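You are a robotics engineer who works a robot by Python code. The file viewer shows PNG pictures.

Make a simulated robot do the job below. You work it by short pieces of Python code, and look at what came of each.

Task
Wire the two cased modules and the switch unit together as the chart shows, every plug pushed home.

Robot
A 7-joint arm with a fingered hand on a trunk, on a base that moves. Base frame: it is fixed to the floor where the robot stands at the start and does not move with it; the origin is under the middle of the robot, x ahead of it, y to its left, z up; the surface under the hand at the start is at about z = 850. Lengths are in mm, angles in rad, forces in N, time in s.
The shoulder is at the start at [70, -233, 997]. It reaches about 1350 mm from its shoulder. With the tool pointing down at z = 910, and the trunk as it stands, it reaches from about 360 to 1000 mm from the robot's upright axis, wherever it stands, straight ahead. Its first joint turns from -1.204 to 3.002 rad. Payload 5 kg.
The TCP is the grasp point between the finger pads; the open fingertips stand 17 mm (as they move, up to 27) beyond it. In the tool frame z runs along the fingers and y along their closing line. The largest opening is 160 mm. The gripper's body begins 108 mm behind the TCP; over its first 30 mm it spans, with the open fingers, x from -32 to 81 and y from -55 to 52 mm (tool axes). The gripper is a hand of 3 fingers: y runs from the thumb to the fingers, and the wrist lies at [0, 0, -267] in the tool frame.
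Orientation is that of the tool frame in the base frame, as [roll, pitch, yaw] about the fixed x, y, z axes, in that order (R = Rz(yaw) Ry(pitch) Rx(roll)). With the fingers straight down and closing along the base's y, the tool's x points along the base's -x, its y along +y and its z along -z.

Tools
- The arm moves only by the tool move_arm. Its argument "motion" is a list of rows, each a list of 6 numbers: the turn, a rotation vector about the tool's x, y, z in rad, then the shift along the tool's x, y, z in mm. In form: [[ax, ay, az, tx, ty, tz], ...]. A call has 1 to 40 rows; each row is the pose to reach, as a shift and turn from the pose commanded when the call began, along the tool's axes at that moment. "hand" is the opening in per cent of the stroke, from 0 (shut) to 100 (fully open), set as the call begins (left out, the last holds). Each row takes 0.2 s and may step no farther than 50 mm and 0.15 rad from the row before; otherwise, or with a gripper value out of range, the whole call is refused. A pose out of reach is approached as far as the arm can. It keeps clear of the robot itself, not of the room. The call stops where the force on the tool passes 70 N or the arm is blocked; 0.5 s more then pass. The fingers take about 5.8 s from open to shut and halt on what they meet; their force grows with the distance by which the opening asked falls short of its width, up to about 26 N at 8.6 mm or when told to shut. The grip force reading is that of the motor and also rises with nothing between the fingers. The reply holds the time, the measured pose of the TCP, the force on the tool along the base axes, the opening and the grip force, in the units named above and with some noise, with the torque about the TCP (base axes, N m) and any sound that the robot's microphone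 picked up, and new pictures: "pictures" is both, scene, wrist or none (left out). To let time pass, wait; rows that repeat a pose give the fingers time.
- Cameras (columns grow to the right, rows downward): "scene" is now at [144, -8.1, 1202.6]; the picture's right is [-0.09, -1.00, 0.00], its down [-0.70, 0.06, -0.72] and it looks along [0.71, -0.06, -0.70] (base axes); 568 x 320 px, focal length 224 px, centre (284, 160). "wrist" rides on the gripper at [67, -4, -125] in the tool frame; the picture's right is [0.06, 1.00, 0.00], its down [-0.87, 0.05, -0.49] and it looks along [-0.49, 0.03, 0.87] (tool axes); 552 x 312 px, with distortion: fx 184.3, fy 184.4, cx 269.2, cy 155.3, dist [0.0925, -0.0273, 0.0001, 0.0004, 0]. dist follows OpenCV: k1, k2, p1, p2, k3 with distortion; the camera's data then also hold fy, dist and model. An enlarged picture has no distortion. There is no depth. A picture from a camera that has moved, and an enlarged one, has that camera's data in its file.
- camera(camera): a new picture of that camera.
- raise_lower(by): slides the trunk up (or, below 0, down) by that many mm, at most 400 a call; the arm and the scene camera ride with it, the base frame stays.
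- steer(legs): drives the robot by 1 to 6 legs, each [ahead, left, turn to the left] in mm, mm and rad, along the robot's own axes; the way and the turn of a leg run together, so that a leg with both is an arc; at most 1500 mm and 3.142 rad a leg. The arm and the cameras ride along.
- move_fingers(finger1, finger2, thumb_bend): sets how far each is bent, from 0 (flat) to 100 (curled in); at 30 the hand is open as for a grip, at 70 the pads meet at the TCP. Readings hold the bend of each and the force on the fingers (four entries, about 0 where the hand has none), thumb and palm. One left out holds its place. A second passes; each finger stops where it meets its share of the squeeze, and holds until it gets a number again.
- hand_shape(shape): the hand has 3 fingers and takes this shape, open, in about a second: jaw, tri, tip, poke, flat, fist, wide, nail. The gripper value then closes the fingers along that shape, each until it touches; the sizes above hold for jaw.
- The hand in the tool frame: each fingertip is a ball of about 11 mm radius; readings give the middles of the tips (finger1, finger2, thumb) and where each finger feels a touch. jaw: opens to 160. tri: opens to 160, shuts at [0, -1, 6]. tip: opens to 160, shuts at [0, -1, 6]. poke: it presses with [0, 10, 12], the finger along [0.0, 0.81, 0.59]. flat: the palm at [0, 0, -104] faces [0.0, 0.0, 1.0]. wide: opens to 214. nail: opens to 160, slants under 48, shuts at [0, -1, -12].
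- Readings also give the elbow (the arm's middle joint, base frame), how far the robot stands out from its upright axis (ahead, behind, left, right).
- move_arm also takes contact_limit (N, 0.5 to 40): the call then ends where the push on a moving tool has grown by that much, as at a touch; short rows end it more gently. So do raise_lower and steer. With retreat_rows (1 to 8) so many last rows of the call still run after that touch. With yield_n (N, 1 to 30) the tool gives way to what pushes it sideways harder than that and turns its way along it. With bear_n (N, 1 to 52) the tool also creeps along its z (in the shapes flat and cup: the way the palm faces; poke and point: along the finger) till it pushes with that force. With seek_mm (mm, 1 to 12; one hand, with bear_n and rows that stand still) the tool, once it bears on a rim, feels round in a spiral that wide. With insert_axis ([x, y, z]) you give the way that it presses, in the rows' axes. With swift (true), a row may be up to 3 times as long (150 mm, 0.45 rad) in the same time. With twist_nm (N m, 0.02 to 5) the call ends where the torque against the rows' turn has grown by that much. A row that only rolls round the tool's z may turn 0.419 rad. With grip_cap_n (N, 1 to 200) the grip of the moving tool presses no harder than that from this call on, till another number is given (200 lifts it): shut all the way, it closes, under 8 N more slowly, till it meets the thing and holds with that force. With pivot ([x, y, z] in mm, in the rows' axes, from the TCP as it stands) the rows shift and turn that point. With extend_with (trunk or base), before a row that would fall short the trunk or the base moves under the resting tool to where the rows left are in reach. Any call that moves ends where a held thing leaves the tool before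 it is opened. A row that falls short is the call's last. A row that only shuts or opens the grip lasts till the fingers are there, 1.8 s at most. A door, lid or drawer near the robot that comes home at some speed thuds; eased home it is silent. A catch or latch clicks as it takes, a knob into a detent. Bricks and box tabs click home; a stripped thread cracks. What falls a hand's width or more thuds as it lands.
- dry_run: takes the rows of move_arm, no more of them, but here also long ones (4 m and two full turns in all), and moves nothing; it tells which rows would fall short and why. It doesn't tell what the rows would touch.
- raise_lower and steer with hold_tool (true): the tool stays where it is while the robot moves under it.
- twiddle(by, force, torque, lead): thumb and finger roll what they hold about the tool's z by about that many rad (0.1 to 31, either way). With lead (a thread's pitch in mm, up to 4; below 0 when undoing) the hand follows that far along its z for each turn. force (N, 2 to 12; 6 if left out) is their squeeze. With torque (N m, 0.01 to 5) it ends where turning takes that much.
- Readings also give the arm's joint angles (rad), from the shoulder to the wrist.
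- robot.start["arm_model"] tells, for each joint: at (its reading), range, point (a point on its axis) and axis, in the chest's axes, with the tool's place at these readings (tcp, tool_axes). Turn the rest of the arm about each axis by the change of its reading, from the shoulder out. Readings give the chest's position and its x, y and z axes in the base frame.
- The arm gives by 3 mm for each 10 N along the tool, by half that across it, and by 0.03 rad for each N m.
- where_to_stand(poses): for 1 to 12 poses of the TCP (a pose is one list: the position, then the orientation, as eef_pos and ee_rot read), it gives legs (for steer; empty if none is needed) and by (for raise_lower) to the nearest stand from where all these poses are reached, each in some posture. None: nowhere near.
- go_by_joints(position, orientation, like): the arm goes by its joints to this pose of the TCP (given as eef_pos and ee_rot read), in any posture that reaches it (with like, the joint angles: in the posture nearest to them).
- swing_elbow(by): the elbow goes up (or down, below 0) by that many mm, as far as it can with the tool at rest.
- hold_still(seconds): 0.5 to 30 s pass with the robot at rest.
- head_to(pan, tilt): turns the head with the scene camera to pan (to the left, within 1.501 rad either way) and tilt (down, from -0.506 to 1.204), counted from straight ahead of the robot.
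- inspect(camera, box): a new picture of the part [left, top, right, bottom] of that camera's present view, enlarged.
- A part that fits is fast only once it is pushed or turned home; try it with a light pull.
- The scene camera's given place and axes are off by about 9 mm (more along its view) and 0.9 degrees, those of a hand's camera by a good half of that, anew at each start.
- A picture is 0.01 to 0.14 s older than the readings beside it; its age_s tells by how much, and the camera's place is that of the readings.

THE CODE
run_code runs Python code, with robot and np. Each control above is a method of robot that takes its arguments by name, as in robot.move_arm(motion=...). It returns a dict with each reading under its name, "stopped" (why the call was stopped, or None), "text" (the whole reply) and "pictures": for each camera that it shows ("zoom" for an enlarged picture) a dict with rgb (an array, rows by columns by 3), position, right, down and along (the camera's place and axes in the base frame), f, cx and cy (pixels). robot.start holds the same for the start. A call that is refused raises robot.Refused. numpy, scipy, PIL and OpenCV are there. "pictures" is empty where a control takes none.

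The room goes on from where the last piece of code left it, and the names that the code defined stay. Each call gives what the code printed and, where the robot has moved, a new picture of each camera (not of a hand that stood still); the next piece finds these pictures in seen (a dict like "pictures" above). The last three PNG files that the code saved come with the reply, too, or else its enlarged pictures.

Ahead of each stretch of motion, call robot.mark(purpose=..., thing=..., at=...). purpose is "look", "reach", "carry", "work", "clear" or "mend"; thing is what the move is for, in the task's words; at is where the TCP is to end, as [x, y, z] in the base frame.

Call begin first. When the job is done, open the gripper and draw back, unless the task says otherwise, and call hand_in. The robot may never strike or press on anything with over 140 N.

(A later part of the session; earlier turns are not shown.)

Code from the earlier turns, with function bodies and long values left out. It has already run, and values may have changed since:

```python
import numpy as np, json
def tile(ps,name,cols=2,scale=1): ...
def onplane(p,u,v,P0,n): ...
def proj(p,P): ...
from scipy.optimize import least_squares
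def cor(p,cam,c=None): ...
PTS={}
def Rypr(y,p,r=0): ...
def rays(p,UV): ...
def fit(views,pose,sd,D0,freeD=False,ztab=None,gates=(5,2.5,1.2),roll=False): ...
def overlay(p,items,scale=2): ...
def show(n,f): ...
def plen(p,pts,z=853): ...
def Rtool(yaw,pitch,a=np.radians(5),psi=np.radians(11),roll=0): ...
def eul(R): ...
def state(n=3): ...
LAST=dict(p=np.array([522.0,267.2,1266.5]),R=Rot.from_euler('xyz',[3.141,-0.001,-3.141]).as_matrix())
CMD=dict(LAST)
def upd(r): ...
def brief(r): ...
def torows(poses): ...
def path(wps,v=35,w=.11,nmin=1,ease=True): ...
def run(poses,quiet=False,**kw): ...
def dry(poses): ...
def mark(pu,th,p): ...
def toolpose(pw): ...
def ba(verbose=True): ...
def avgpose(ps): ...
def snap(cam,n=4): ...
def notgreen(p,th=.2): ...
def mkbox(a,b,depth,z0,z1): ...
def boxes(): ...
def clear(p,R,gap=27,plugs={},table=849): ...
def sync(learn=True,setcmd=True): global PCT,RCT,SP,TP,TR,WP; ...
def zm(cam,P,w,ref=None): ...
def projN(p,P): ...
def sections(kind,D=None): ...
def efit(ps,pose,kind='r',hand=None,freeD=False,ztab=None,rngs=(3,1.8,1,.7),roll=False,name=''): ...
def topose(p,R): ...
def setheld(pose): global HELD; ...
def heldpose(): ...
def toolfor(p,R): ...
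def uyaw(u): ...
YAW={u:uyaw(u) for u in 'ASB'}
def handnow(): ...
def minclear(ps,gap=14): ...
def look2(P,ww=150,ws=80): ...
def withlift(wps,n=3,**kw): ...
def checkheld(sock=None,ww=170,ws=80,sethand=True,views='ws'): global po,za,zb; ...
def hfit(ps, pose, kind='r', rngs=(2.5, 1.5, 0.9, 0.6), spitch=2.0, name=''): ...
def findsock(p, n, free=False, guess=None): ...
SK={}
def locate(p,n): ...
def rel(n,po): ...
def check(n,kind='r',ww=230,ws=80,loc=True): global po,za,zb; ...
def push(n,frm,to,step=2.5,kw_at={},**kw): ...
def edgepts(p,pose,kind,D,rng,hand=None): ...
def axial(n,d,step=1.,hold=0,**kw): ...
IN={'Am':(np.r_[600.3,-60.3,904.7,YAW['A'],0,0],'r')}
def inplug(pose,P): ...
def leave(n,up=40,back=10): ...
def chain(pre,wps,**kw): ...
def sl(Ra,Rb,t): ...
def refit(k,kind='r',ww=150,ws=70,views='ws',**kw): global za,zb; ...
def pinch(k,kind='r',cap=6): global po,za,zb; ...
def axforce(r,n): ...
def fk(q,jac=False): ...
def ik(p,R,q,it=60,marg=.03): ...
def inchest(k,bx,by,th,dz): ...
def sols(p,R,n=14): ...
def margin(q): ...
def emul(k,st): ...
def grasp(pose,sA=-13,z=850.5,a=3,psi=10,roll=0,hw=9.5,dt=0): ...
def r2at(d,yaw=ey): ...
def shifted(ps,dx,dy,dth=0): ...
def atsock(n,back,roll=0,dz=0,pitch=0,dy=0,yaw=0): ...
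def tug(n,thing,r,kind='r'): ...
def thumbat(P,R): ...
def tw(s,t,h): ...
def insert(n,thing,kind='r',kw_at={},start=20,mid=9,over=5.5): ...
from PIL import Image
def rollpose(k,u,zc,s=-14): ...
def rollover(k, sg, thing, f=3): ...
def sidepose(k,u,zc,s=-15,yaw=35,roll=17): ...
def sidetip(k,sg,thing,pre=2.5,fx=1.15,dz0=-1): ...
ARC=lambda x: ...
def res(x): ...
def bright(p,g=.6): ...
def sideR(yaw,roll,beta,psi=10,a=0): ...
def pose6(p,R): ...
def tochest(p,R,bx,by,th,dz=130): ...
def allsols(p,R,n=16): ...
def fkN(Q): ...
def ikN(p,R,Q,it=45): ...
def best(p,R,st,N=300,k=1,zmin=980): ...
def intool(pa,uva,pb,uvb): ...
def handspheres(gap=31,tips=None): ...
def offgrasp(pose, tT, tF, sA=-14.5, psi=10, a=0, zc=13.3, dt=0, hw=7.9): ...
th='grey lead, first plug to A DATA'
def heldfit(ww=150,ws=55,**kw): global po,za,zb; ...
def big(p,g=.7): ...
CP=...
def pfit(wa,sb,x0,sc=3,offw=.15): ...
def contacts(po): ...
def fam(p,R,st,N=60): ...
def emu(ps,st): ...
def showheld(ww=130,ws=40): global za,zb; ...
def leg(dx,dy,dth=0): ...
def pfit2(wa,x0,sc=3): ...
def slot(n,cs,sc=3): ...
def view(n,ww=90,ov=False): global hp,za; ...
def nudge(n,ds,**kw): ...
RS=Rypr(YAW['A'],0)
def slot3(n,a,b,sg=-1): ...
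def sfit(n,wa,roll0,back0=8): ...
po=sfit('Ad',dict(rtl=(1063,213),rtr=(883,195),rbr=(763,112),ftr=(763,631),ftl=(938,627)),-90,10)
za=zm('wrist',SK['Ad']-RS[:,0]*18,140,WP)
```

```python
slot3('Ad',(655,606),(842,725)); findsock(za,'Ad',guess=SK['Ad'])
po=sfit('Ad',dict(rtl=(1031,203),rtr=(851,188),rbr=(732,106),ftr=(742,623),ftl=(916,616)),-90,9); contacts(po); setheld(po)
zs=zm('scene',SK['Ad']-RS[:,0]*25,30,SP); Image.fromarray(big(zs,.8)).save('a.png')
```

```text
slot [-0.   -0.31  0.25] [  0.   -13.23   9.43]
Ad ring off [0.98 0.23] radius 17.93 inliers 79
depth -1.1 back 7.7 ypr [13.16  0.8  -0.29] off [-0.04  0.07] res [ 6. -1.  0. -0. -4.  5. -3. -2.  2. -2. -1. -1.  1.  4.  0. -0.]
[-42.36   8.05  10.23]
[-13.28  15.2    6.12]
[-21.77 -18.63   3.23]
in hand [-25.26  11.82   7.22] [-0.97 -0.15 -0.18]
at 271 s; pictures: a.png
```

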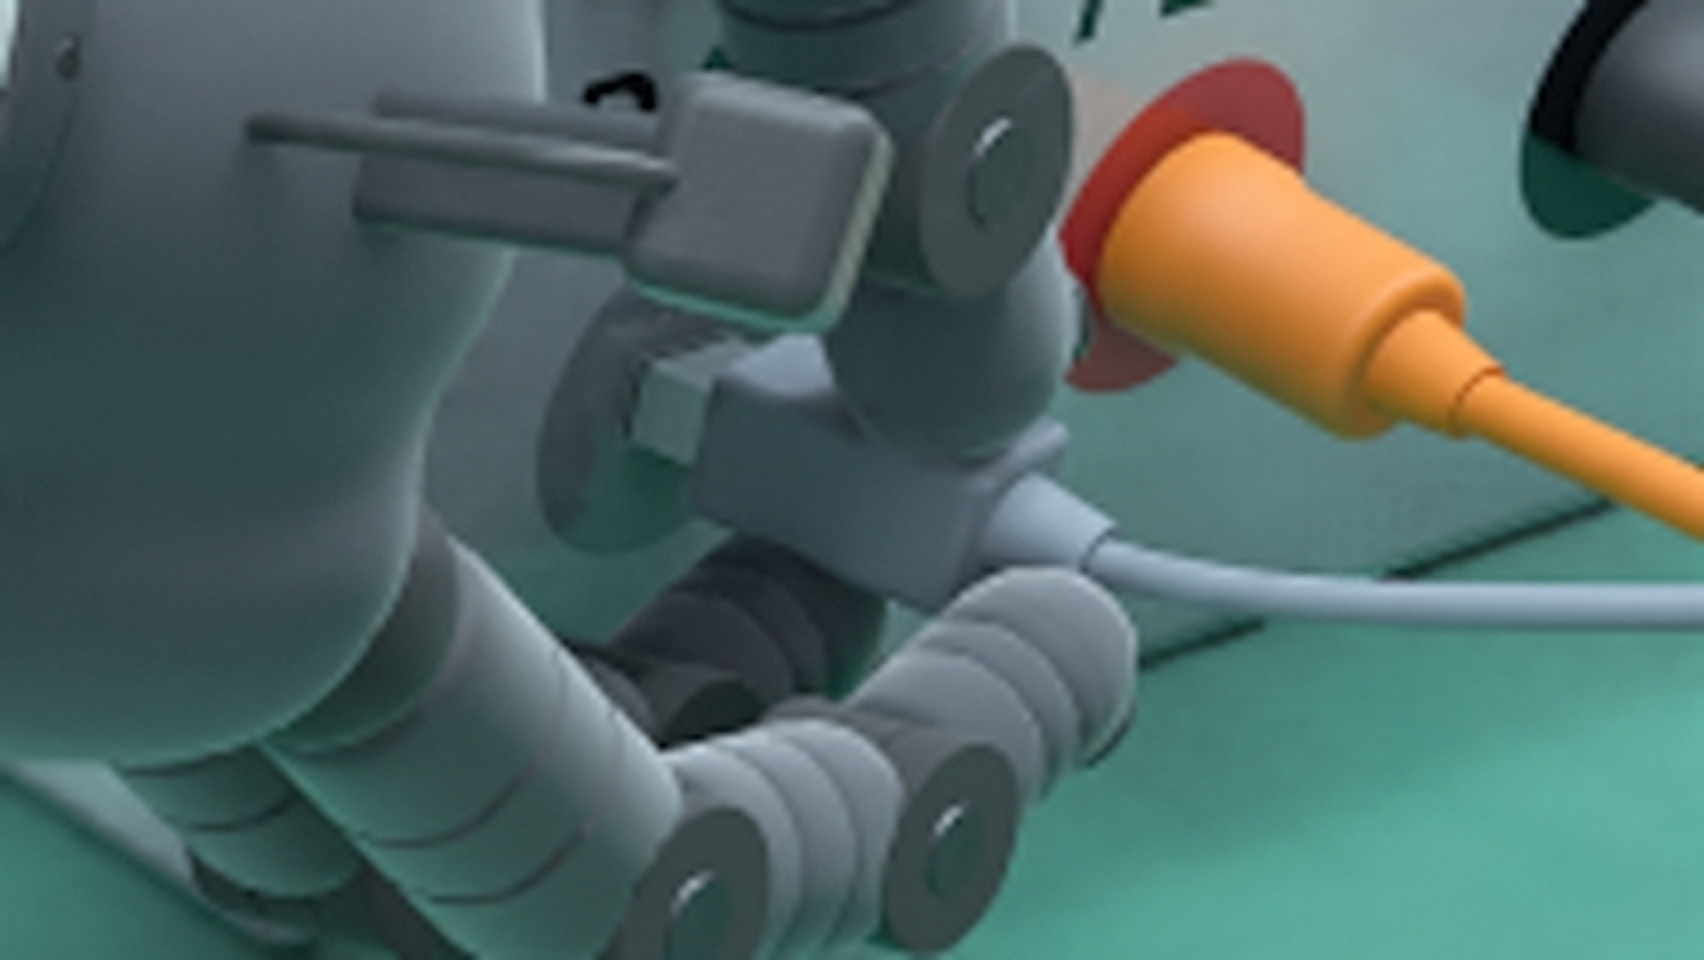

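```python
mark('mend',th+': straighten it',CMD['p']+RS@[-1.6,6,0])
r=nudge('Ad',[(-1.7,0,0)],grip_cap_n=26)
r=robot.move_fingers(finger1=56); upd(r); brief(r)
r=nudge('Ad',[(0,1.4*i,0) for i in range(1,5)]); sync(setcmd=False)
za=zm('wrist',SK['Ad']-RS[:,0]*19,140,WP); Image.fromarray(big(za,.8)).save('a.png')
```

```text
t 271.3 stop: None pos [591.7, 79.2, 921.4] F [-4.2, -1.0, 0.0] T [-0.07, 0.08, -0.03] gap 18.9 grip 6.7
  ff [2.7, 4.8, 0.0, 0.0, 6.7, 0.0] tips [[15.3, 28.9, 7.1], [-15.0, 30.0, 10.2], [-0.6, -1.3, 0.7]] bend [60.0, 60.0, 73.0] q [1.716, 0.138, -2.293, 0.878, -1.349, -0.595, 0.035]
  > touch: [[15.2, 19.8, 10.6], [-13.7, 22.1, 7.2], [-2.3, 8.9, 4.4]]
  > joints allow a turn about the tool's z of: [6.283, -3.142]
  meas-cmd [-2.06 -1.57 -3.49] [ 0.    0.37 -0.15]
t 272.2 stop: None pos [593.4, 79.6, 921.7] F [-2.5, -0.4, -0.6] T [0.02, 0.05, -0.01] gap 28.2 grip 3.5
  ff [0.1, 4.3, 0.0, 0.0, 3.0, 0.0] tips [[14.6, 37.5, 7.2], [-15.0, 30.0, 10.2], [0.0, -1.0, -1.3]] bend [56.0, 60.0, 75.0] q [1.717, 0.138, -2.292, 0.881, -1.349, -0.595, 0.035]
  > mean force: [-3.05, -0.87, -0.87]
  > touch: [-, [-13.5, 22.1, 7.6], [-1.5, 7.9, 2.9]]
  meas-cmd [-0.36 -1.17 -3.19] [-0.06  0.26  0.09]
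t 273.2 stop: None pos [594.3, 85.6, 921.8] F [-2.0, -1.6, -0.7] T [0.01, 0.08, -0.01] gap 28.0 grip 3.7
  ff [0.0, 4.4, 0.0, 0.0, 3.4, 0.0] tips [[14.6, 37.5, 7.2], [-15.3, 28.8, 9.8], [-0.5, -1.1, -2.4]] bend [56.0, 60.0, 75.0] q [1.717, 0.136, -2.288, 0.888, -1.358, -0.599, 0.045]
  > touch: [-, [-14.3, 21.4, 7.1], [-2.0, 8.3, 1.9]]
  > joints allow a turn about the tool's z of: [6.283, -3.142]
  meas-cmd [-0.32 -0.7  -3.09] [-0.01  0.08  0.02]
tool [595.61  85.44 923.63] -cmd [ 0.99 -0.86 -1.26] [-0.02  0.11 -0.  ]
at 273 s; pictures: scene, wrist, a.png
```

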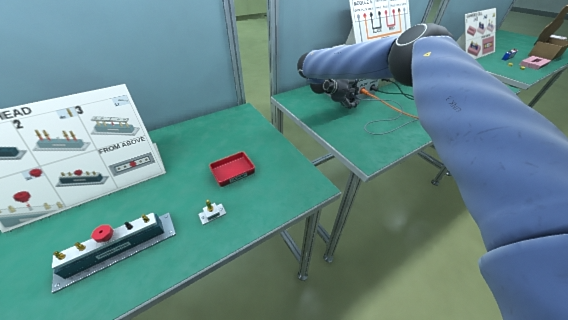

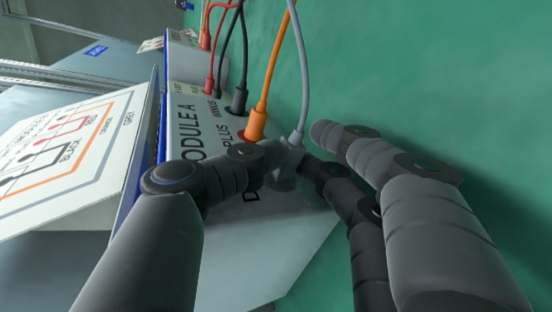

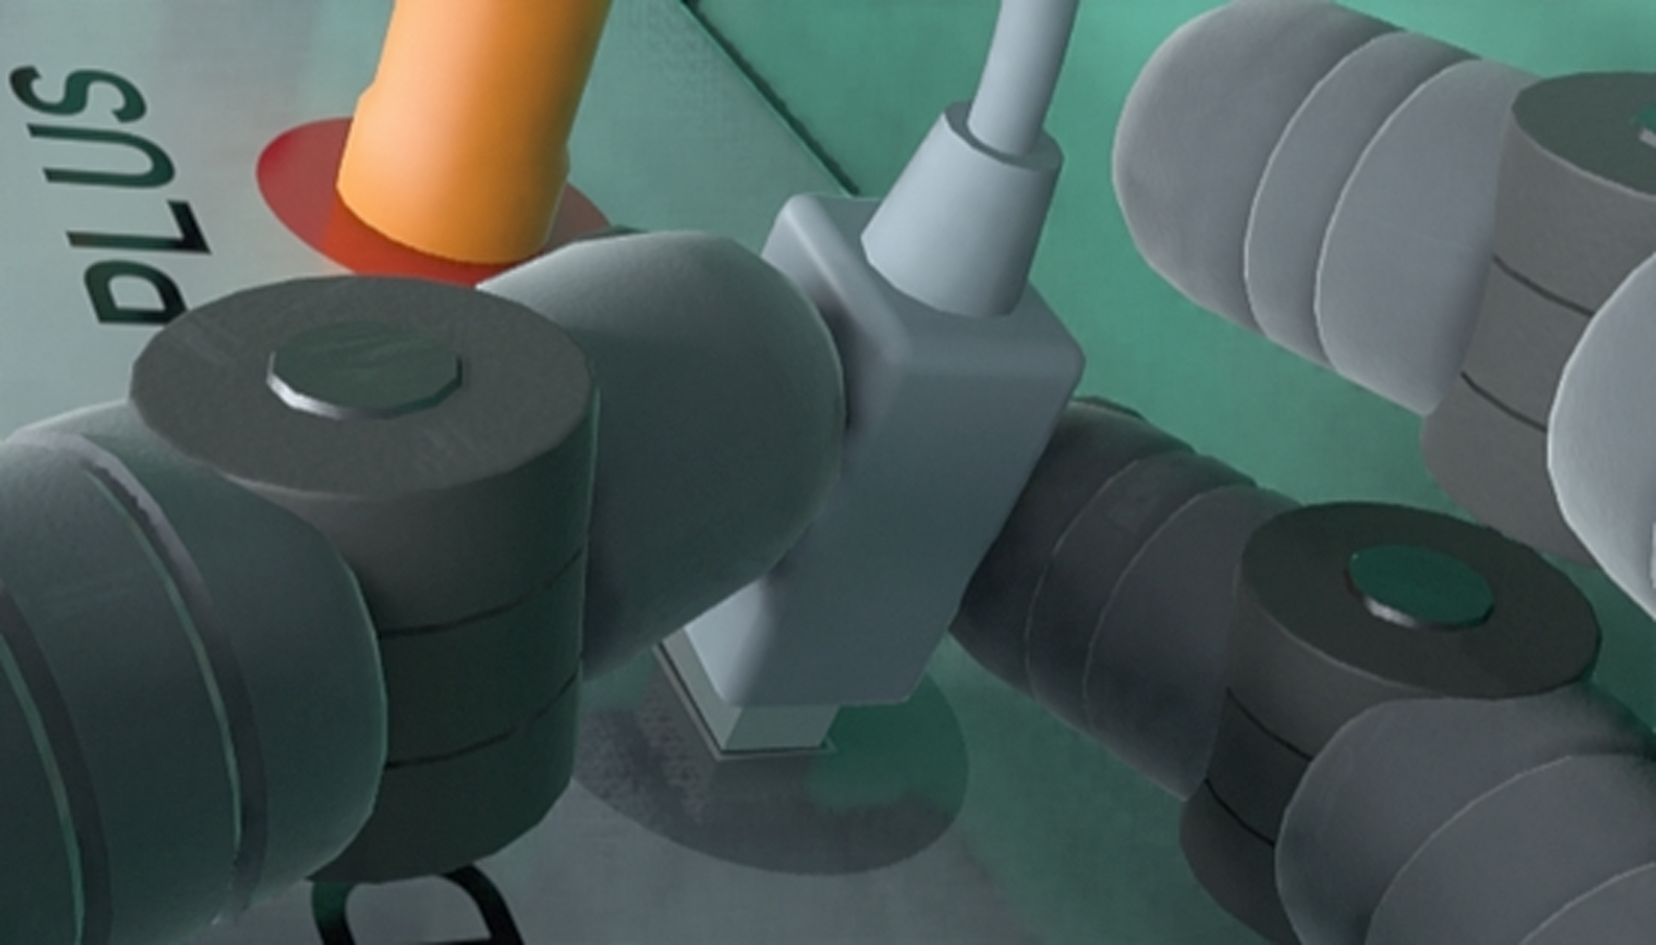

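```python
slot3('Ad',(650,632),(831,750))
po=sfit('Ad',dict(rtl=(1085,364),rtr=(895,358),rbr=(797,197),ftr=(726,702),ftl=(905,699),rel=(1003,140)),-90,7); contacts(po); setheld(po)
r=robot.move_fingers(finger1=70,finger2=70,thumb_bend=79); upd(r); brief(r); sync(setcmd=False)
za=zm('wrist',SK['Ad']-RS[:,0]*19,140,WP); Image.fromarray(big(za,.8)).save('a.png')
```

```text
slot [-0.    1.08  1.51] [ -0.   -13.48   9.01]
depth 1.2 back 6.9 ypr [-4.98 -0.6   1.32] off [ 0.02 -0.03] res [ 5. -1. -2. -4. -4.  4. -2.  1.  1. -3.  3.  4.  1.  0. -0. -1. -0.  0.]
[-43.78  16.99   4.47]
[-12.57  15.74   5.35]
[-20.76 -18.77   3.34]
in hand [-23.28   9.55  10.32] [-0.96 -0.25  0.12]
t 274.1 stop: None pos [594.1, 86.1, 922.6] F [0.2, -3.3, 1.7] T [0.03, -0.03, -0.09] gap 20.9 grip 17.8
  ff [6.9, 10.3, 0.0, 0.0, 18.2, 0.1] tips [[14.9, 32.4, 10.8], [-15.1, 30.6, 10.0], [0.3, 2.5, -1.1]] bend [58.0, 59.0, 76.0] q [1.717, 0.134, -2.286, 0.885, -1.358, -0.597, 0.045]
  > mean force: [-0.83, -2.73, 0.03]
  > touch: [[15.6, 26.1, 7.4], [-14.8, 24.2, 8.2], [-1.8, 9.7, 2.5]]
  meas-cmd [-0.52 -0.2  -2.29] [ 0.05 -0.03 -0.16]
tool [595.66  85.73 923.45] -cmd [ 1.04 -0.57 -1.44] [-0.03 -0.05 -0.22]
at 274 s; pictures: scene, wrist, a.png
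```

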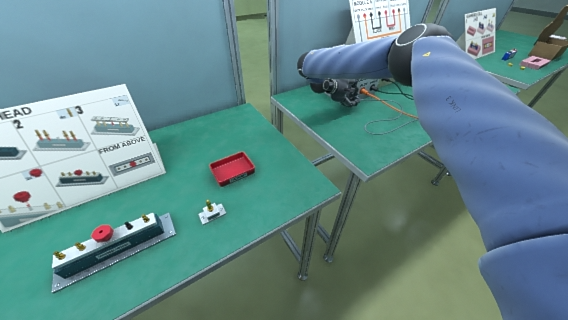

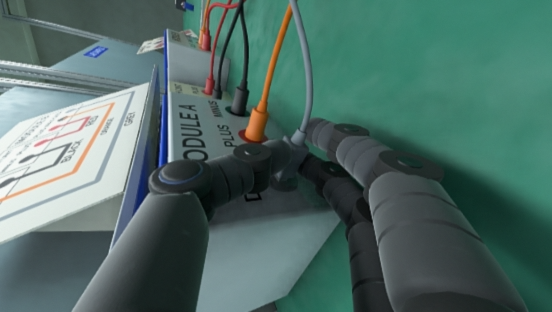

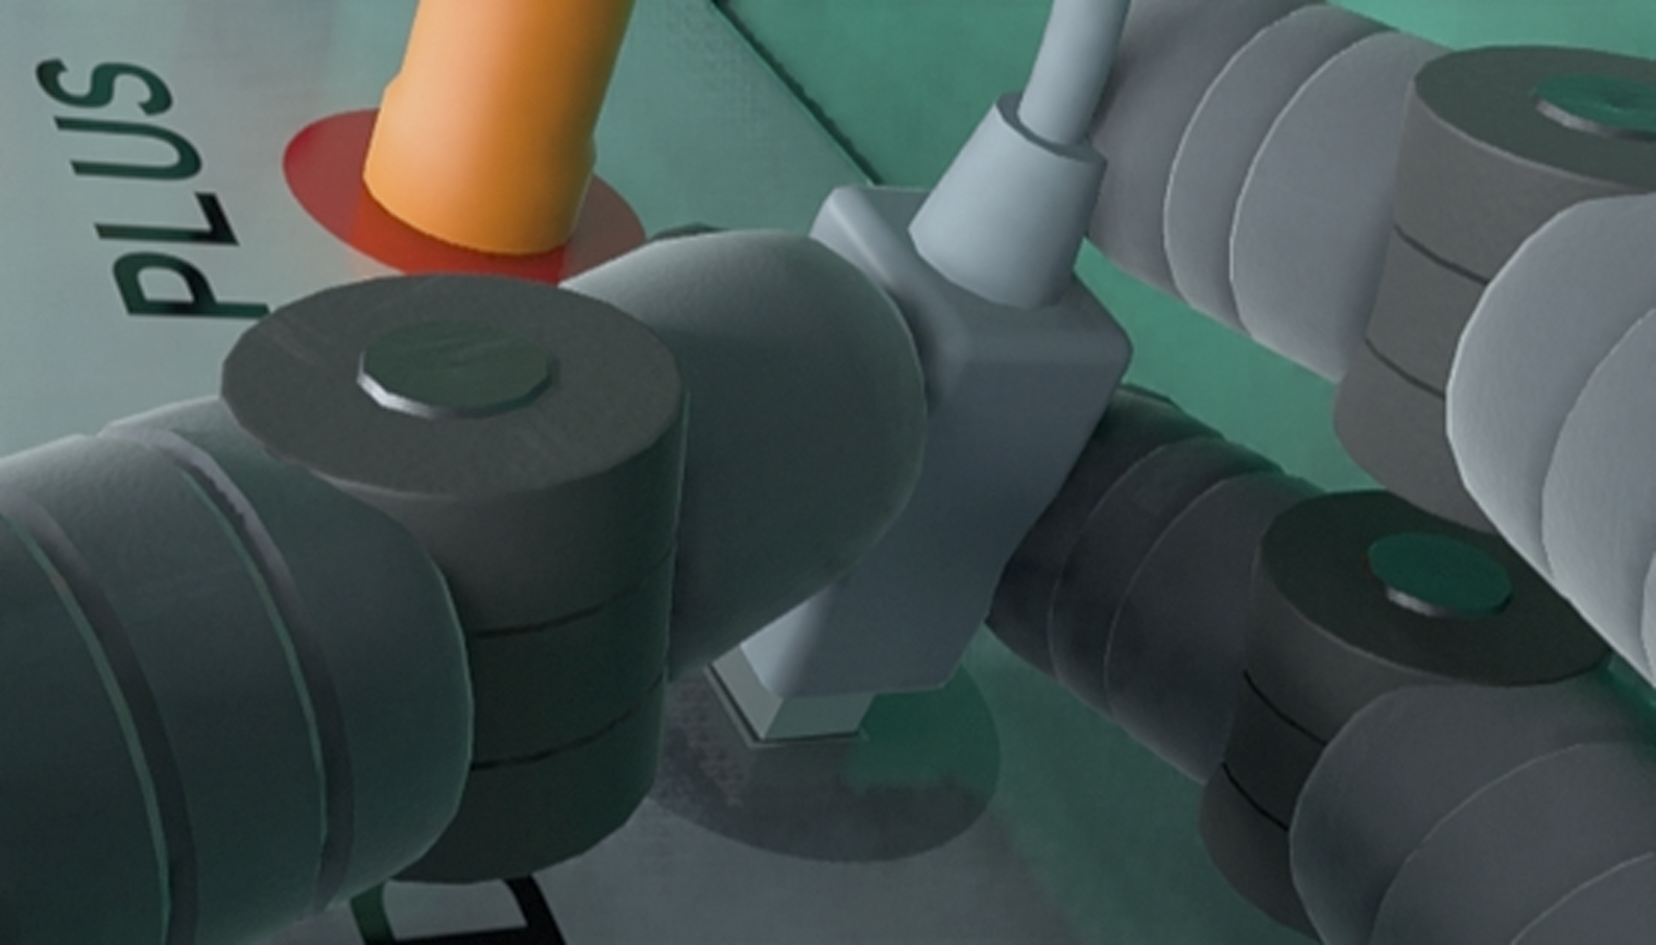

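```python
TIPS=LAST['r']['fingertips']
p0=CMD['p'].copy(); R0_=CMD['R']; c=SK['Ad']+(CMD['p']-TP)
def pz(a,x,y=0,z_=0): Rz=Rypr(np.radians(a),0); return (c+Rz@(p0-c)+RS@[x,y,z_],Rz@R0_)
e=pz(4.5,7); print(clear(e[0]+TP-p0,e[1],plugs=IN,table=850))
mark('work',th,e[0])
ps=[pz(2,0,-.2),pz(4,.5,-.4,.2)]+[pz(4.5,x,-.5,.3) for x in(1.7,3,4.3,5.6,6.9,8.2,9.5,10.7,10.7,10.7)]
r=run(ps,contact_limit=22); sync(setcmd=False)
za=zm('wrist',SK['Ad']-RS[:,0]*15,140,WP); Image.fromarray(big(za,.8)).save('a.png')
```

```text
{'A': (2.0, 2), 'Ap': [51.2, 55.5, 52.2], 'table': [23.6, 19.8, 60.5]}
t 277.2 stop: None pos [601.7, 80.8, 924.1] F [-11.6, -0.3, 3.9] T [0.03, 0.12, 0.0] gap 20.9 grip 18.9
  ff [7.3, 9.6, 0.0, 0.0, 21.1, 0.0] tips [[14.5, 33.7, 10.4], [-14.5, 31.9, 10.9], [0.1, 4.6, -1.5]] bend [57.0, 58.0, 77.0] q [1.721, 0.188, -2.234, 0.951, -1.3, -0.668, -0.033]
  > mean force: [-13.32, 0.88, 3.86]
  > touch: [[15.0, 26.0, 7.4], [-14.3, 25.4, 7.7], [-3.0, 10.5, 5.1]]
  > joints allow a turn about the tool's z of: [6.283, -2.967]
  meas-cmd [-2.87 -1.22 -1.09] [ 0.16  0.09 -0.21]
tool [600.68  82.1  924.65] -cmd [-3.89  0.08 -0.54] [ 0.24  0.06 -0.06]
at 277 s; pictures: scene, wrist, a.png
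```

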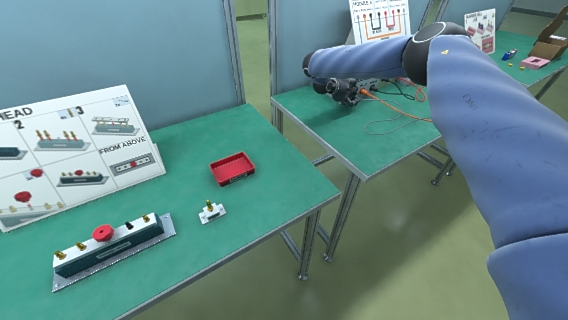

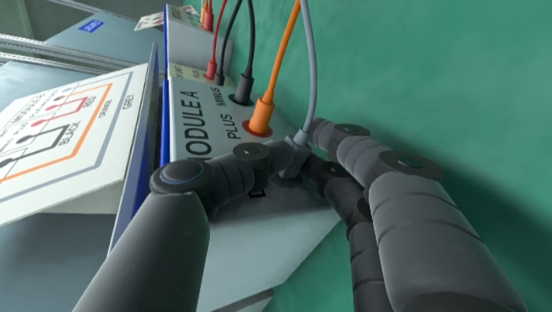

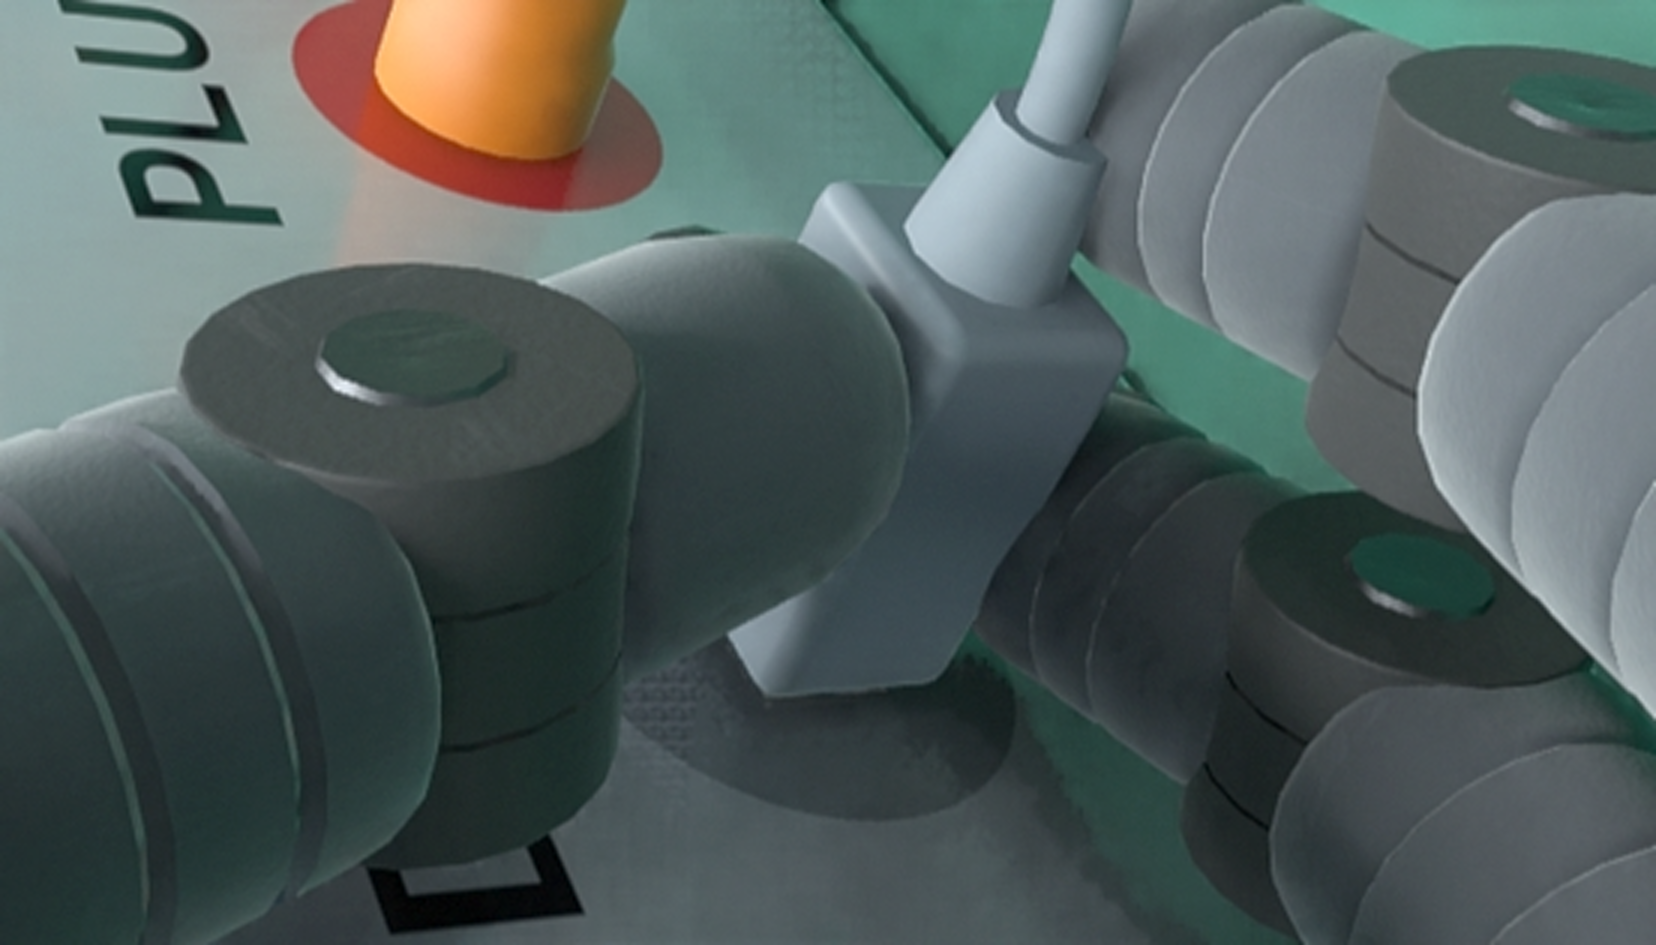

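```python
r=nudge('Ad',[(.3,0,.6),(1.2,0,.9),(2.1,0,1),(3,0,1),(3,0,1),(3,0,1)],contact_limit=14); sync(setcmd=False)
za=zm('wrist',SK['Ad']-RS[:,0]*15,140,WP); zs=zm('scene',SK['Ad']-RS[:,0]*15,26,SP); tile([overlay(bright(za,.8),[]),overlay(bright(zs,.7),[])],'a.png',1)
```

```text
t 278.6 stop: None pos [603.3, 81.4, 926.0] F [-15.2, 1.5, 4.7] T [0.0, 0.13, 0.08] gap 20.4 grip 19.8
  ff [7.5, 9.8, 0.1, 0.0, 23.1, 0.1] tips [[14.5, 33.7, 10.4], [-14.5, 31.9, 10.9], [0.1, 4.6, -1.5]] bend [57.0, 58.0, 77.0] q [1.719, 0.185, -2.234, 0.942, -1.295, -0.668, -0.04]
  > mean force: [-14.11, 1.31, 3.97]
  > touch: [[14.7, 27.1, 7.1], [-13.9, 25.4, 7.6], [-3.6, 11.2, 5.4]]
  > joints allow a turn about the tool's z of: [6.283, -2.967]
  > heard: snap
  meas-cmd [-4.23 -0.16 -0.19] [0.15 0.15 0.02]
tool [602.77  81.12 924.65] -cmd [-4.77 -0.44 -1.54] [ 0.09  0.16 -0.06]
at 279 s; pictures: scene, wrist, a.png
```

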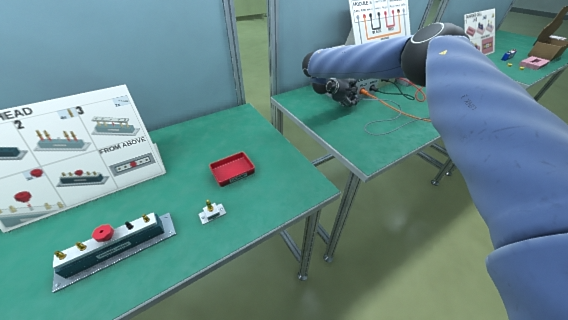

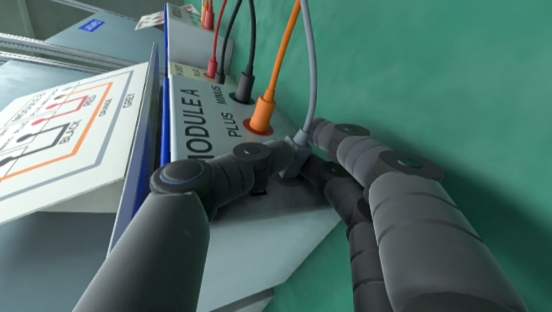

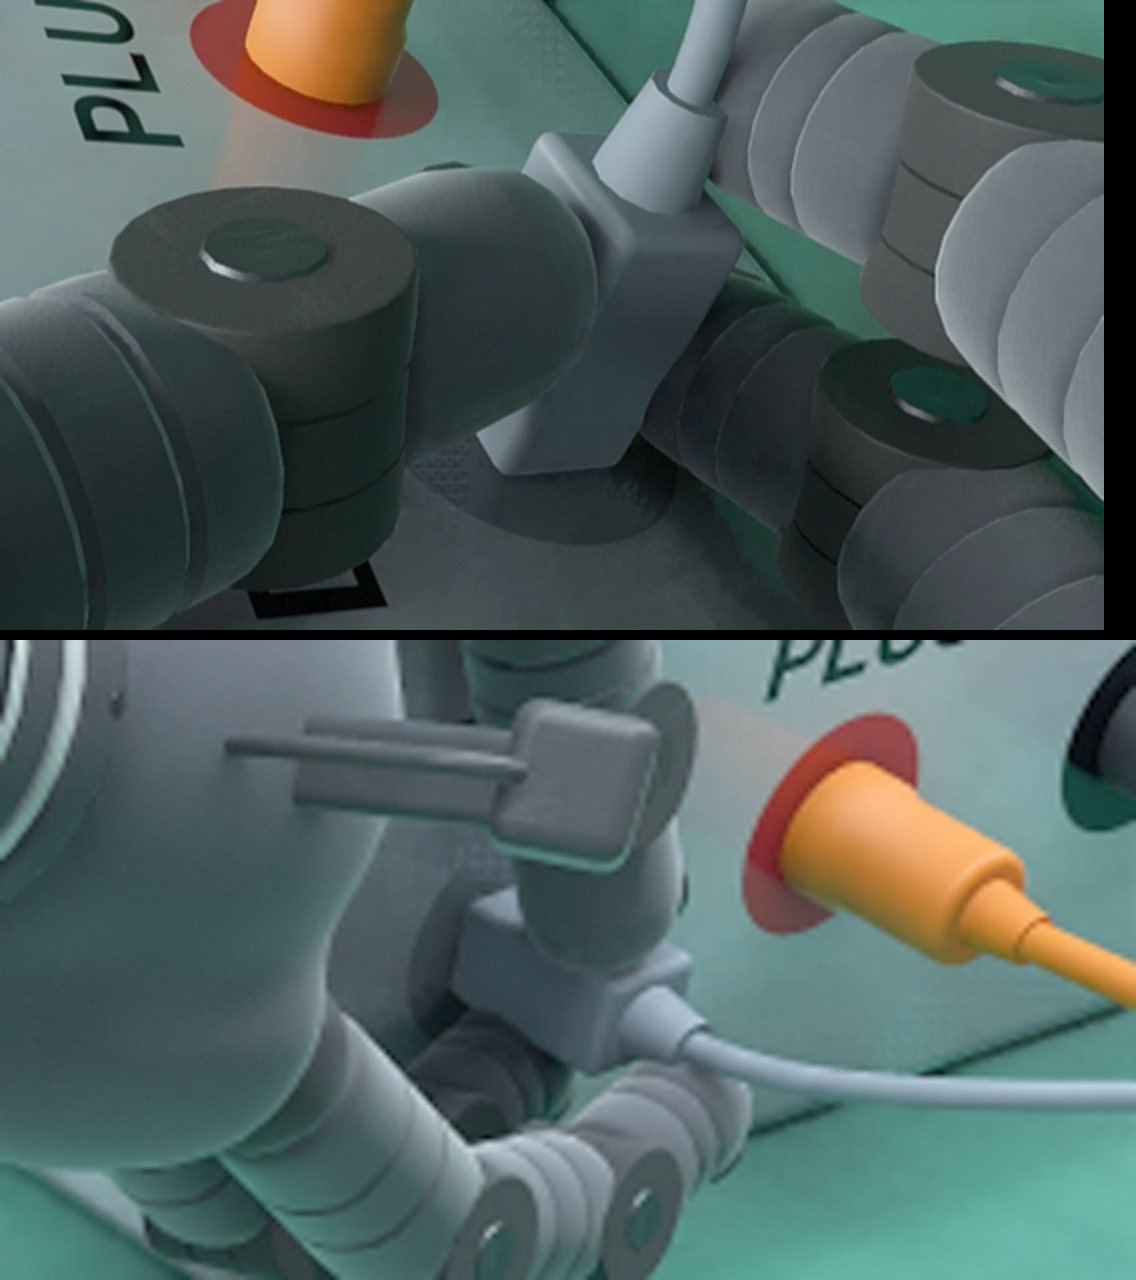

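```python
mark('work',th+': light pull',CMD['p']-RS[:,0]*6)
r=nudge('Ad',[(-2.2,0,0),(-4.4,0,0),(-6,0,0),(-6,0,0),(-6,0,0)]); sync(setcmd=False); print('pull',axforce(r,'Ad'))
za=zm('wrist',SK['Ad']-RS[:,0]*15,140,WP); zs=zm('scene',SK['Ad']-RS[:,0]*15,26,SP); tile([overlay(bright(za,.8),[]),overlay(bright(zs,.7),[])],'a.png',1)
```

```text
t 279.7 stop: None pos [601.3, 81.0, 924.9] F [0.3, -4.0, 2.5] T [-0.05, 0.01, -0.03] gap 20.4 grip 17.7
  ff [6.8, 9.7, 0.0, 0.1, 19.2, 0.0] tips [[14.5, 33.7, 10.4], [-14.5, 31.9, 10.9], [0.1, 4.6, -1.5]] bend [57.0, 58.0, 74.0] q [1.724, 0.192, -2.232, 0.958, -1.3, -0.675, -0.028]
  > mean force: [-0.19, -4.47, 3.49]
  > touch: [[14.4, 26.9, 7.0], [-14.0, 24.4, 8.7], [-2.2, 11.4, 2.0]]
  > joints allow a turn about the tool's z of: [6.283, -2.967]
  meas-cmd [-0.31 -1.48 -1.29] [ 0.04  0.14 -0.01]
tool [602.33  82.58 925.2 ] -cmd [ 0.73  0.09 -0.99] [ 0.09  0.02 -0.  ]
pull 0.5013744712759548
at 280 s; pictures: scene, wrist, a.png
```

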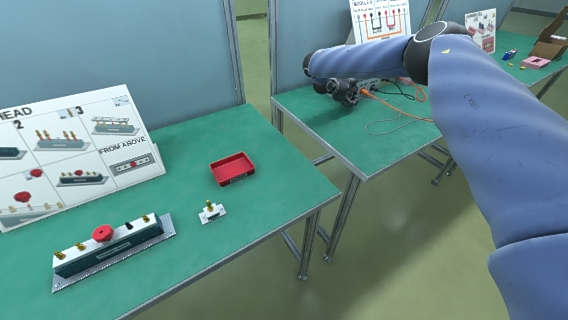

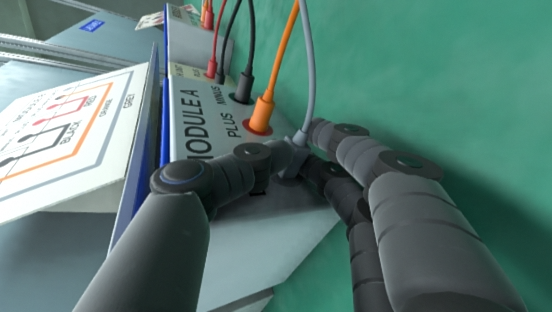

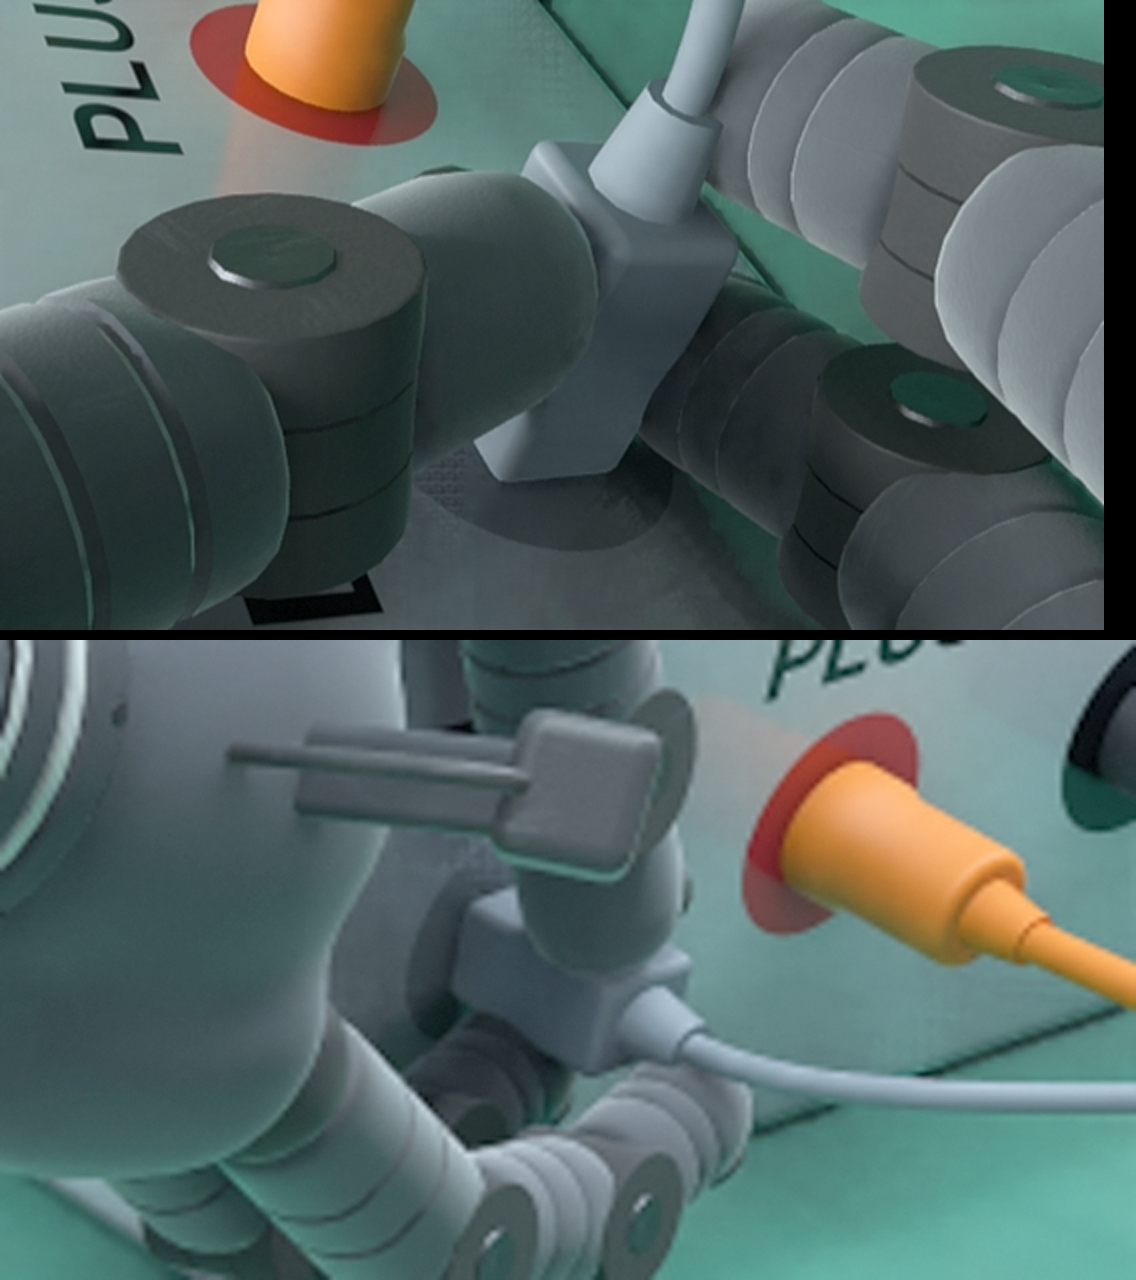

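```python
r=nudge('Ad',[(-1,-.7,.3),(-1.8,-1.2,.5),(-1.8,-1.2,.5),(-1.8,-1.2,.5)]); sync(setcmd=False); print('pull',axforce(r,'Ad'))
za=zm('wrist',SK['Ad']-RS[:,0]*15,140,WP); zw=cor(robot.inspect(camera='wrist',box=[130,0,410,158])['pictures']['zoom'],'wrist'); tile([overlay(bright(za,.8),[]),overlay(zw,[])],'a.png',1)
```

```text
t 280.8 stop: None pos [601.0, 80.7, 925.3] F [5.8, -3.0, -0.8] T [-0.05, -0.14, 0.0] gap 20.4 grip 17.3
  ff [6.7, 10.9, 0.0, 0.0, 18.2, 0.0] tips [[14.5, 33.7, 10.4], [-14.5, 31.9, 10.9], [0.1, 4.6, -1.5]] bend [57.0, 58.0, 76.0] q [1.726, 0.195, -2.231, 0.965, -1.299, -0.677, -0.024]
  > mean force: [4.72, -2.8, 0.7]
  > touch: [[14.9, 26.7, 6.9], [-14.3, 24.5, 7.8], [-3.1, 11.3, 2.6]]
  > joints allow a turn about the tool's z of: [6.283, -2.967]
  meas-cmd [ 1.36 -0.88 -1.39] [ 0.11 -0.2   0.03]
tool [601.04  81.66 925.53] -cmd [ 1.39  0.08 -1.16] [ 0.07 -0.16  0.1 ]
pull 5.095228298437234
at 281 s; pictures: scene, wrist, a.png
```

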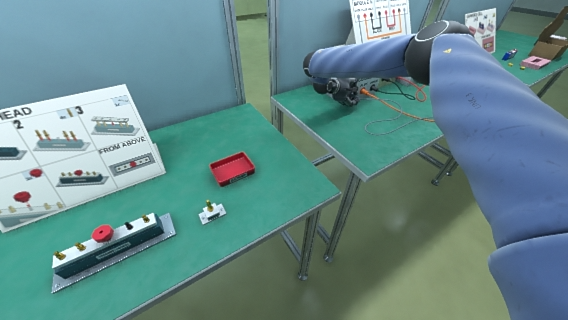

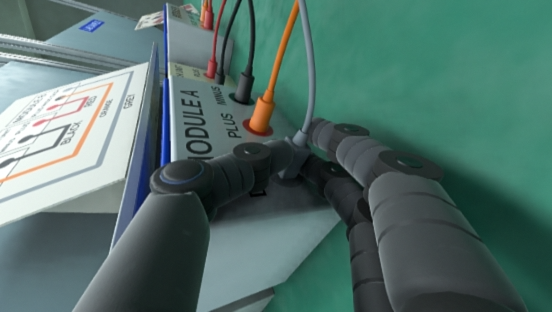

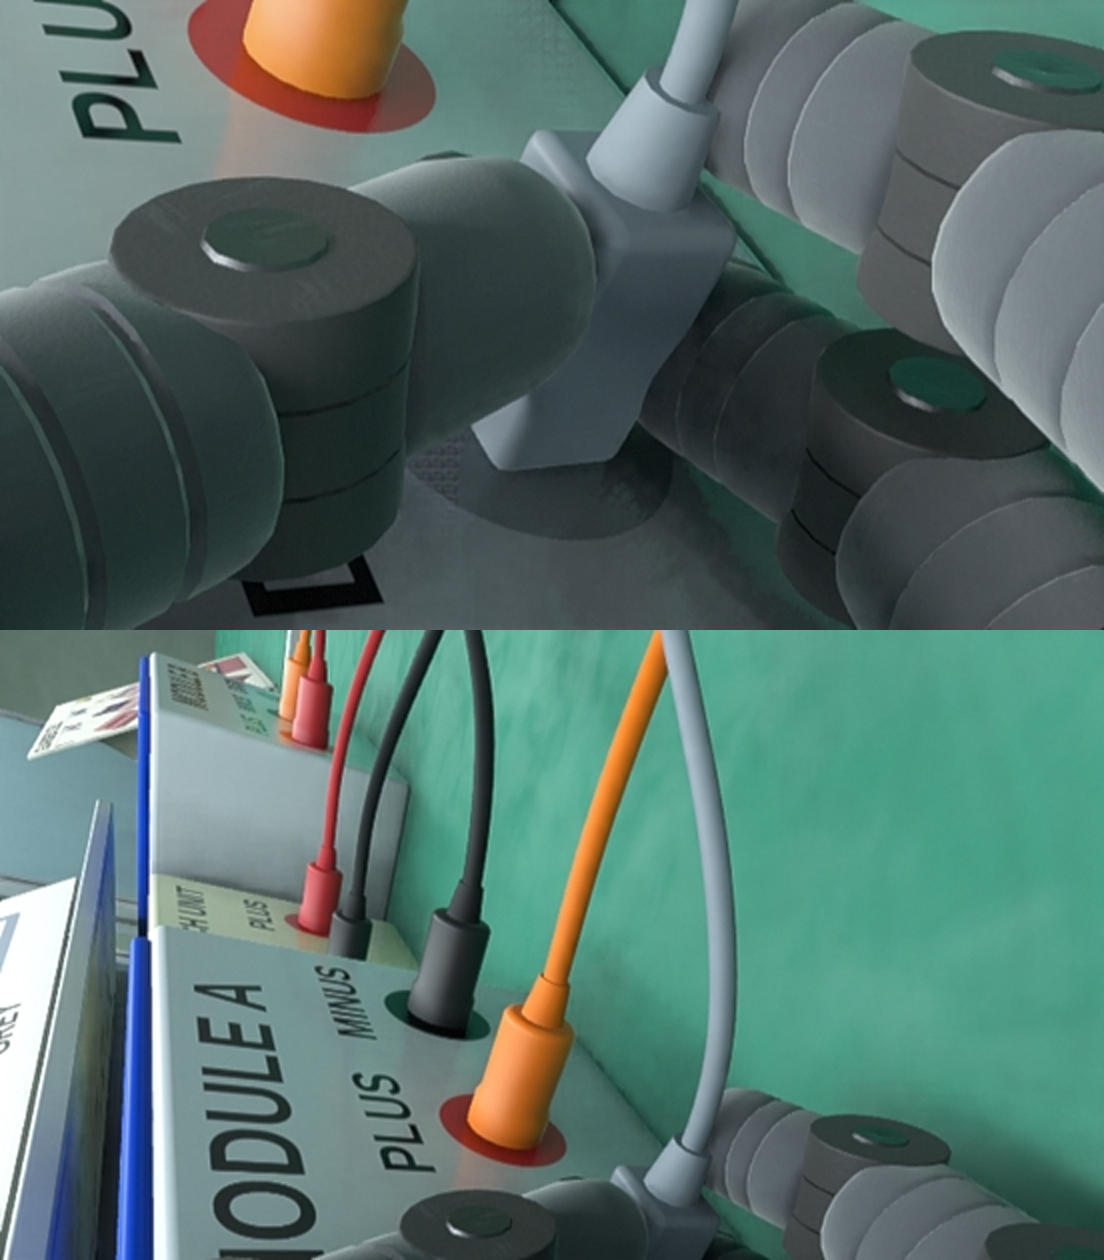

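```python
IN['Ad']=(np.r_[SK['Ad'],YAW['A'],0,-np.pi/2],'g')
RSB=Rypr(YAW['B'],0)
TB=[(PTS['Bd']-RSB[:,0]*70+[0,0,15],sideR(YAW['B'],90,-18,10,4)),(PTS['Bd']-RSB[:,0]*20+[0,0,15],sideR(YAW['B'],90,-13,10,0)),(PTS['Bd']-RSB[:,0]*20+[0,0,15],sideR(YAW['B'],90,-22,10,12)),(np.array([222,-240,862.]),sideR(np.radians(-125),0,-13,10,0)),(PTS['Bd']-RSB[:,0]*25-[0,0,10],sideR(YAW['B'],0,0,10,4))]
out=[]
for by in(400,300,200,100,0,-100):
    for bx in(-220,-170,-120):
        for thh in(-.5,-.7,-.9):
            st=(bx,by,thh,210); rs=[fam(*t,st,40) for t in TB]; out.append((min(x[0] for x in rs),st,rs))
for by in(400,300,200,100,0,-100):
    for m,st,rs in sorted([o for o in out if o[1][1]==by],key=lambda o:-o[0])[:3]: print(st,[float(round(x[0],2)) for x in rs],rs[1][1],None if rs[1][2] is None else rs[1][2][3].round(0))
```

```text
(-220, 400, -0.5, 210) [-9.0, -9.0, -9.0, 0.22, 0.24] None None
(-220, 400, -0.7, 210) [-9.0, -9.0, -9.0, 0.27, -0.11] [ 2.03  1.55 -2.14  2.7  -0.25  0.83  0.9 ] [-661. -268. 1189.]
(-220, 400, -0.9, 210) [-9.0, -9.0, -9.0, 0.22, -9.0] [ 1.88  1.23 -2.07  2.59 -0.07  0.73  0.85] [-668. -265. 1267.]
(-220, 300, -0.5, 210) [-9.0, -9.0, -9.0, 0.22, 0.3] None None
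(-220, 300, -0.7, 210) [-9.0, -9.0, -9.0, 0.33, 0.3] [ 1.62  0.82 -2.01  1.48 -0.02  1.29  0.98] [  55. -325. 1089.]
(-220, 300, -0.9, 210) [-9.0, -9.0, -9.0, 0.37, 0.12] [ 1.69  0.75 -1.95  1.82 -0.    1.15  1.02] [  42. -268. 1076.]
(-220, 200, -0.5, 210) [-9.0, -9.0, 0.75, 0.13, 0.34] None None
(-220, 200, -0.7, 210) [-9.0, -9.0, -9.0, 0.2, 0.35] None None
(-220, 200, -0.9, 210) [-9.0, -9.0, -9.0, 0.26, 0.32] None None
(-120, 100, -0.5, 210) [0.81, 0.67, 0.87, -0.07, 0.35] [ 1.48  0.87 -1.76  1.27 -0.8   1.34  0.35] [ -24. -678. 1168.]
(-170, 100, -0.5, 210) [0.81, -0.77, 0.87, -0.08, 0.36] [ 1.37  0.41 -1.41  0.34 -2.24  1.05 -1.01] [ 145. -551. 1108.]
(-220, 100, -0.5, 210) [0.79, -9.0, 0.85, -0.06, 0.34] None None
(-170, 0, -0.5, 210) [0.91, 0.84, 0.91, 0.11, 0.39] [ 1.41  0.82 -1.66  1.39 -0.6   1.17  0.6 ] [ -53. -769. 1141.]
(-120, 0, -0.5, 210) [0.82, 0.86, 0.81, 0.11, 0.37] [ 1.41  0.91 -1.68  1.51 -0.56  1.14  0.62] [ -52. -783. 1146.]
(-120, 0, -0.7, 210) [0.85, 0.81, 0.92, 0.09, 0.41] [ 1.45  0.63 -1.71  1.37 -0.61  1.2   0.57] [ -50. -755. 1145.]
(-220, -100, -0.5, 210) [0.86, 0.96, 0.86, 0.25, 0.4] [ 1.37  0.73 -1.61  1.45 -0.51  1.02  0.72] [ -56. -849. 1119.]
(-170, -100, -0.5, 210) [0.76, 0.94, 0.76, 0.23, 0.42] [ 1.35  0.82 -1.58  1.57 -0.51  0.98  0.72] [ -53. -866. 1116.]
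(-120, -100, -0.7, 210) [0.77, 0.91, 0.77, 0.22, 0.46] [ 1.39  0.63 -1.65  1.56 -0.51  1.01  0.71] [ -54. -853. 1121.]
at 281 s; pictures: none, as the robot has not moved
```

```python
mark('clear',th,CMD['p']+RS@[-15,45,15])
r=robot.move_fingers(finger1=54,finger2=54,thumb_bend=71); upd(r); brief(r)
p0=CMD['p'].copy(); R=CMD['R']; R2=sideR(np.radians(-125),0,-10,10,0)
wps=[(p0+RS@[-3,20,2],R),(p0+RS@[-20,60,15],sl(R,R2,.05)),(np.array([500,300,985.]),sl(R,R2,.55)),(np.array([366,512,960.]),R2)]
ps=[(p0+RS@[0,3,0],R)]; ps=chain(ps,wps,v=32,w=.12); dry(ps)
TIPS=r['fingertips']; print([clear(p,R_,plugs=IN,table=850) for p,R_ in ps[:4]])
```

```text
t 282.1 stop: None pos [600.0, 80.6, 925.2] F [0.3, -0.7, -0.2] T [-0.03, 0.03, -0.02] gap 39.3 grip 0.0
  ff [0.1, 0.1, 0.0, 0.0, 0.1, 0.0] tips [[14.8, 41.4, 7.2], [-14.9, 43.0, 6.9], [0.3, -10.3, 3.9]] bend [54.0, 54.0, 70.0] q [1.726, 0.197, -2.232, 0.967, -1.302, -0.675, -0.026]
  > mean force: [1.33, -0.63, 0.05]
  meas-cmd [ 0.36 -0.98 -1.49] [0.04 0.09 0.16]
26 rows; would fall short: row 9, 10, 11, 12, 13, 14, 15, 16 (row 9: joint 3, 5 at its end (1 is at the shoulder); short by 9.0 mm and 0.07 rad; another posture of the arm reaches the last pose; with extend_with the robot looks for a place from which the rows are in reach)
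fingertips at the last pose, as now bent (base frame): [[408.0, 508.0, 944.0], [396.0, 480.0, 944.0], [355.0, 516.0, 956.0]]
[{'A': (3.3, 2), 'Ap': [61.1, 66.4, 48.7], 'Ad': [4.8, 6.8, 8.9], 'table': [20.2, 13.1, 73.2]}, {'A': (4.5, 2), 'Ap': [67.6, 72.7, 55.2], 'Ad': [8.5, 10.2, 9.5], 'table': [20.8, 13.8, 73.8]}, {'A': (12.1, 2), 'Ad': [21.2, 22.2, 14.9], 'table': [23.4, 16.6, 76.5]}, {'A': (27.3, 2), 'Ad': [45.0, 43.2, 35.2], 'table': [31.5, 25.7, 84.8]}]
at 282 s; pictures: scene, wrist
```

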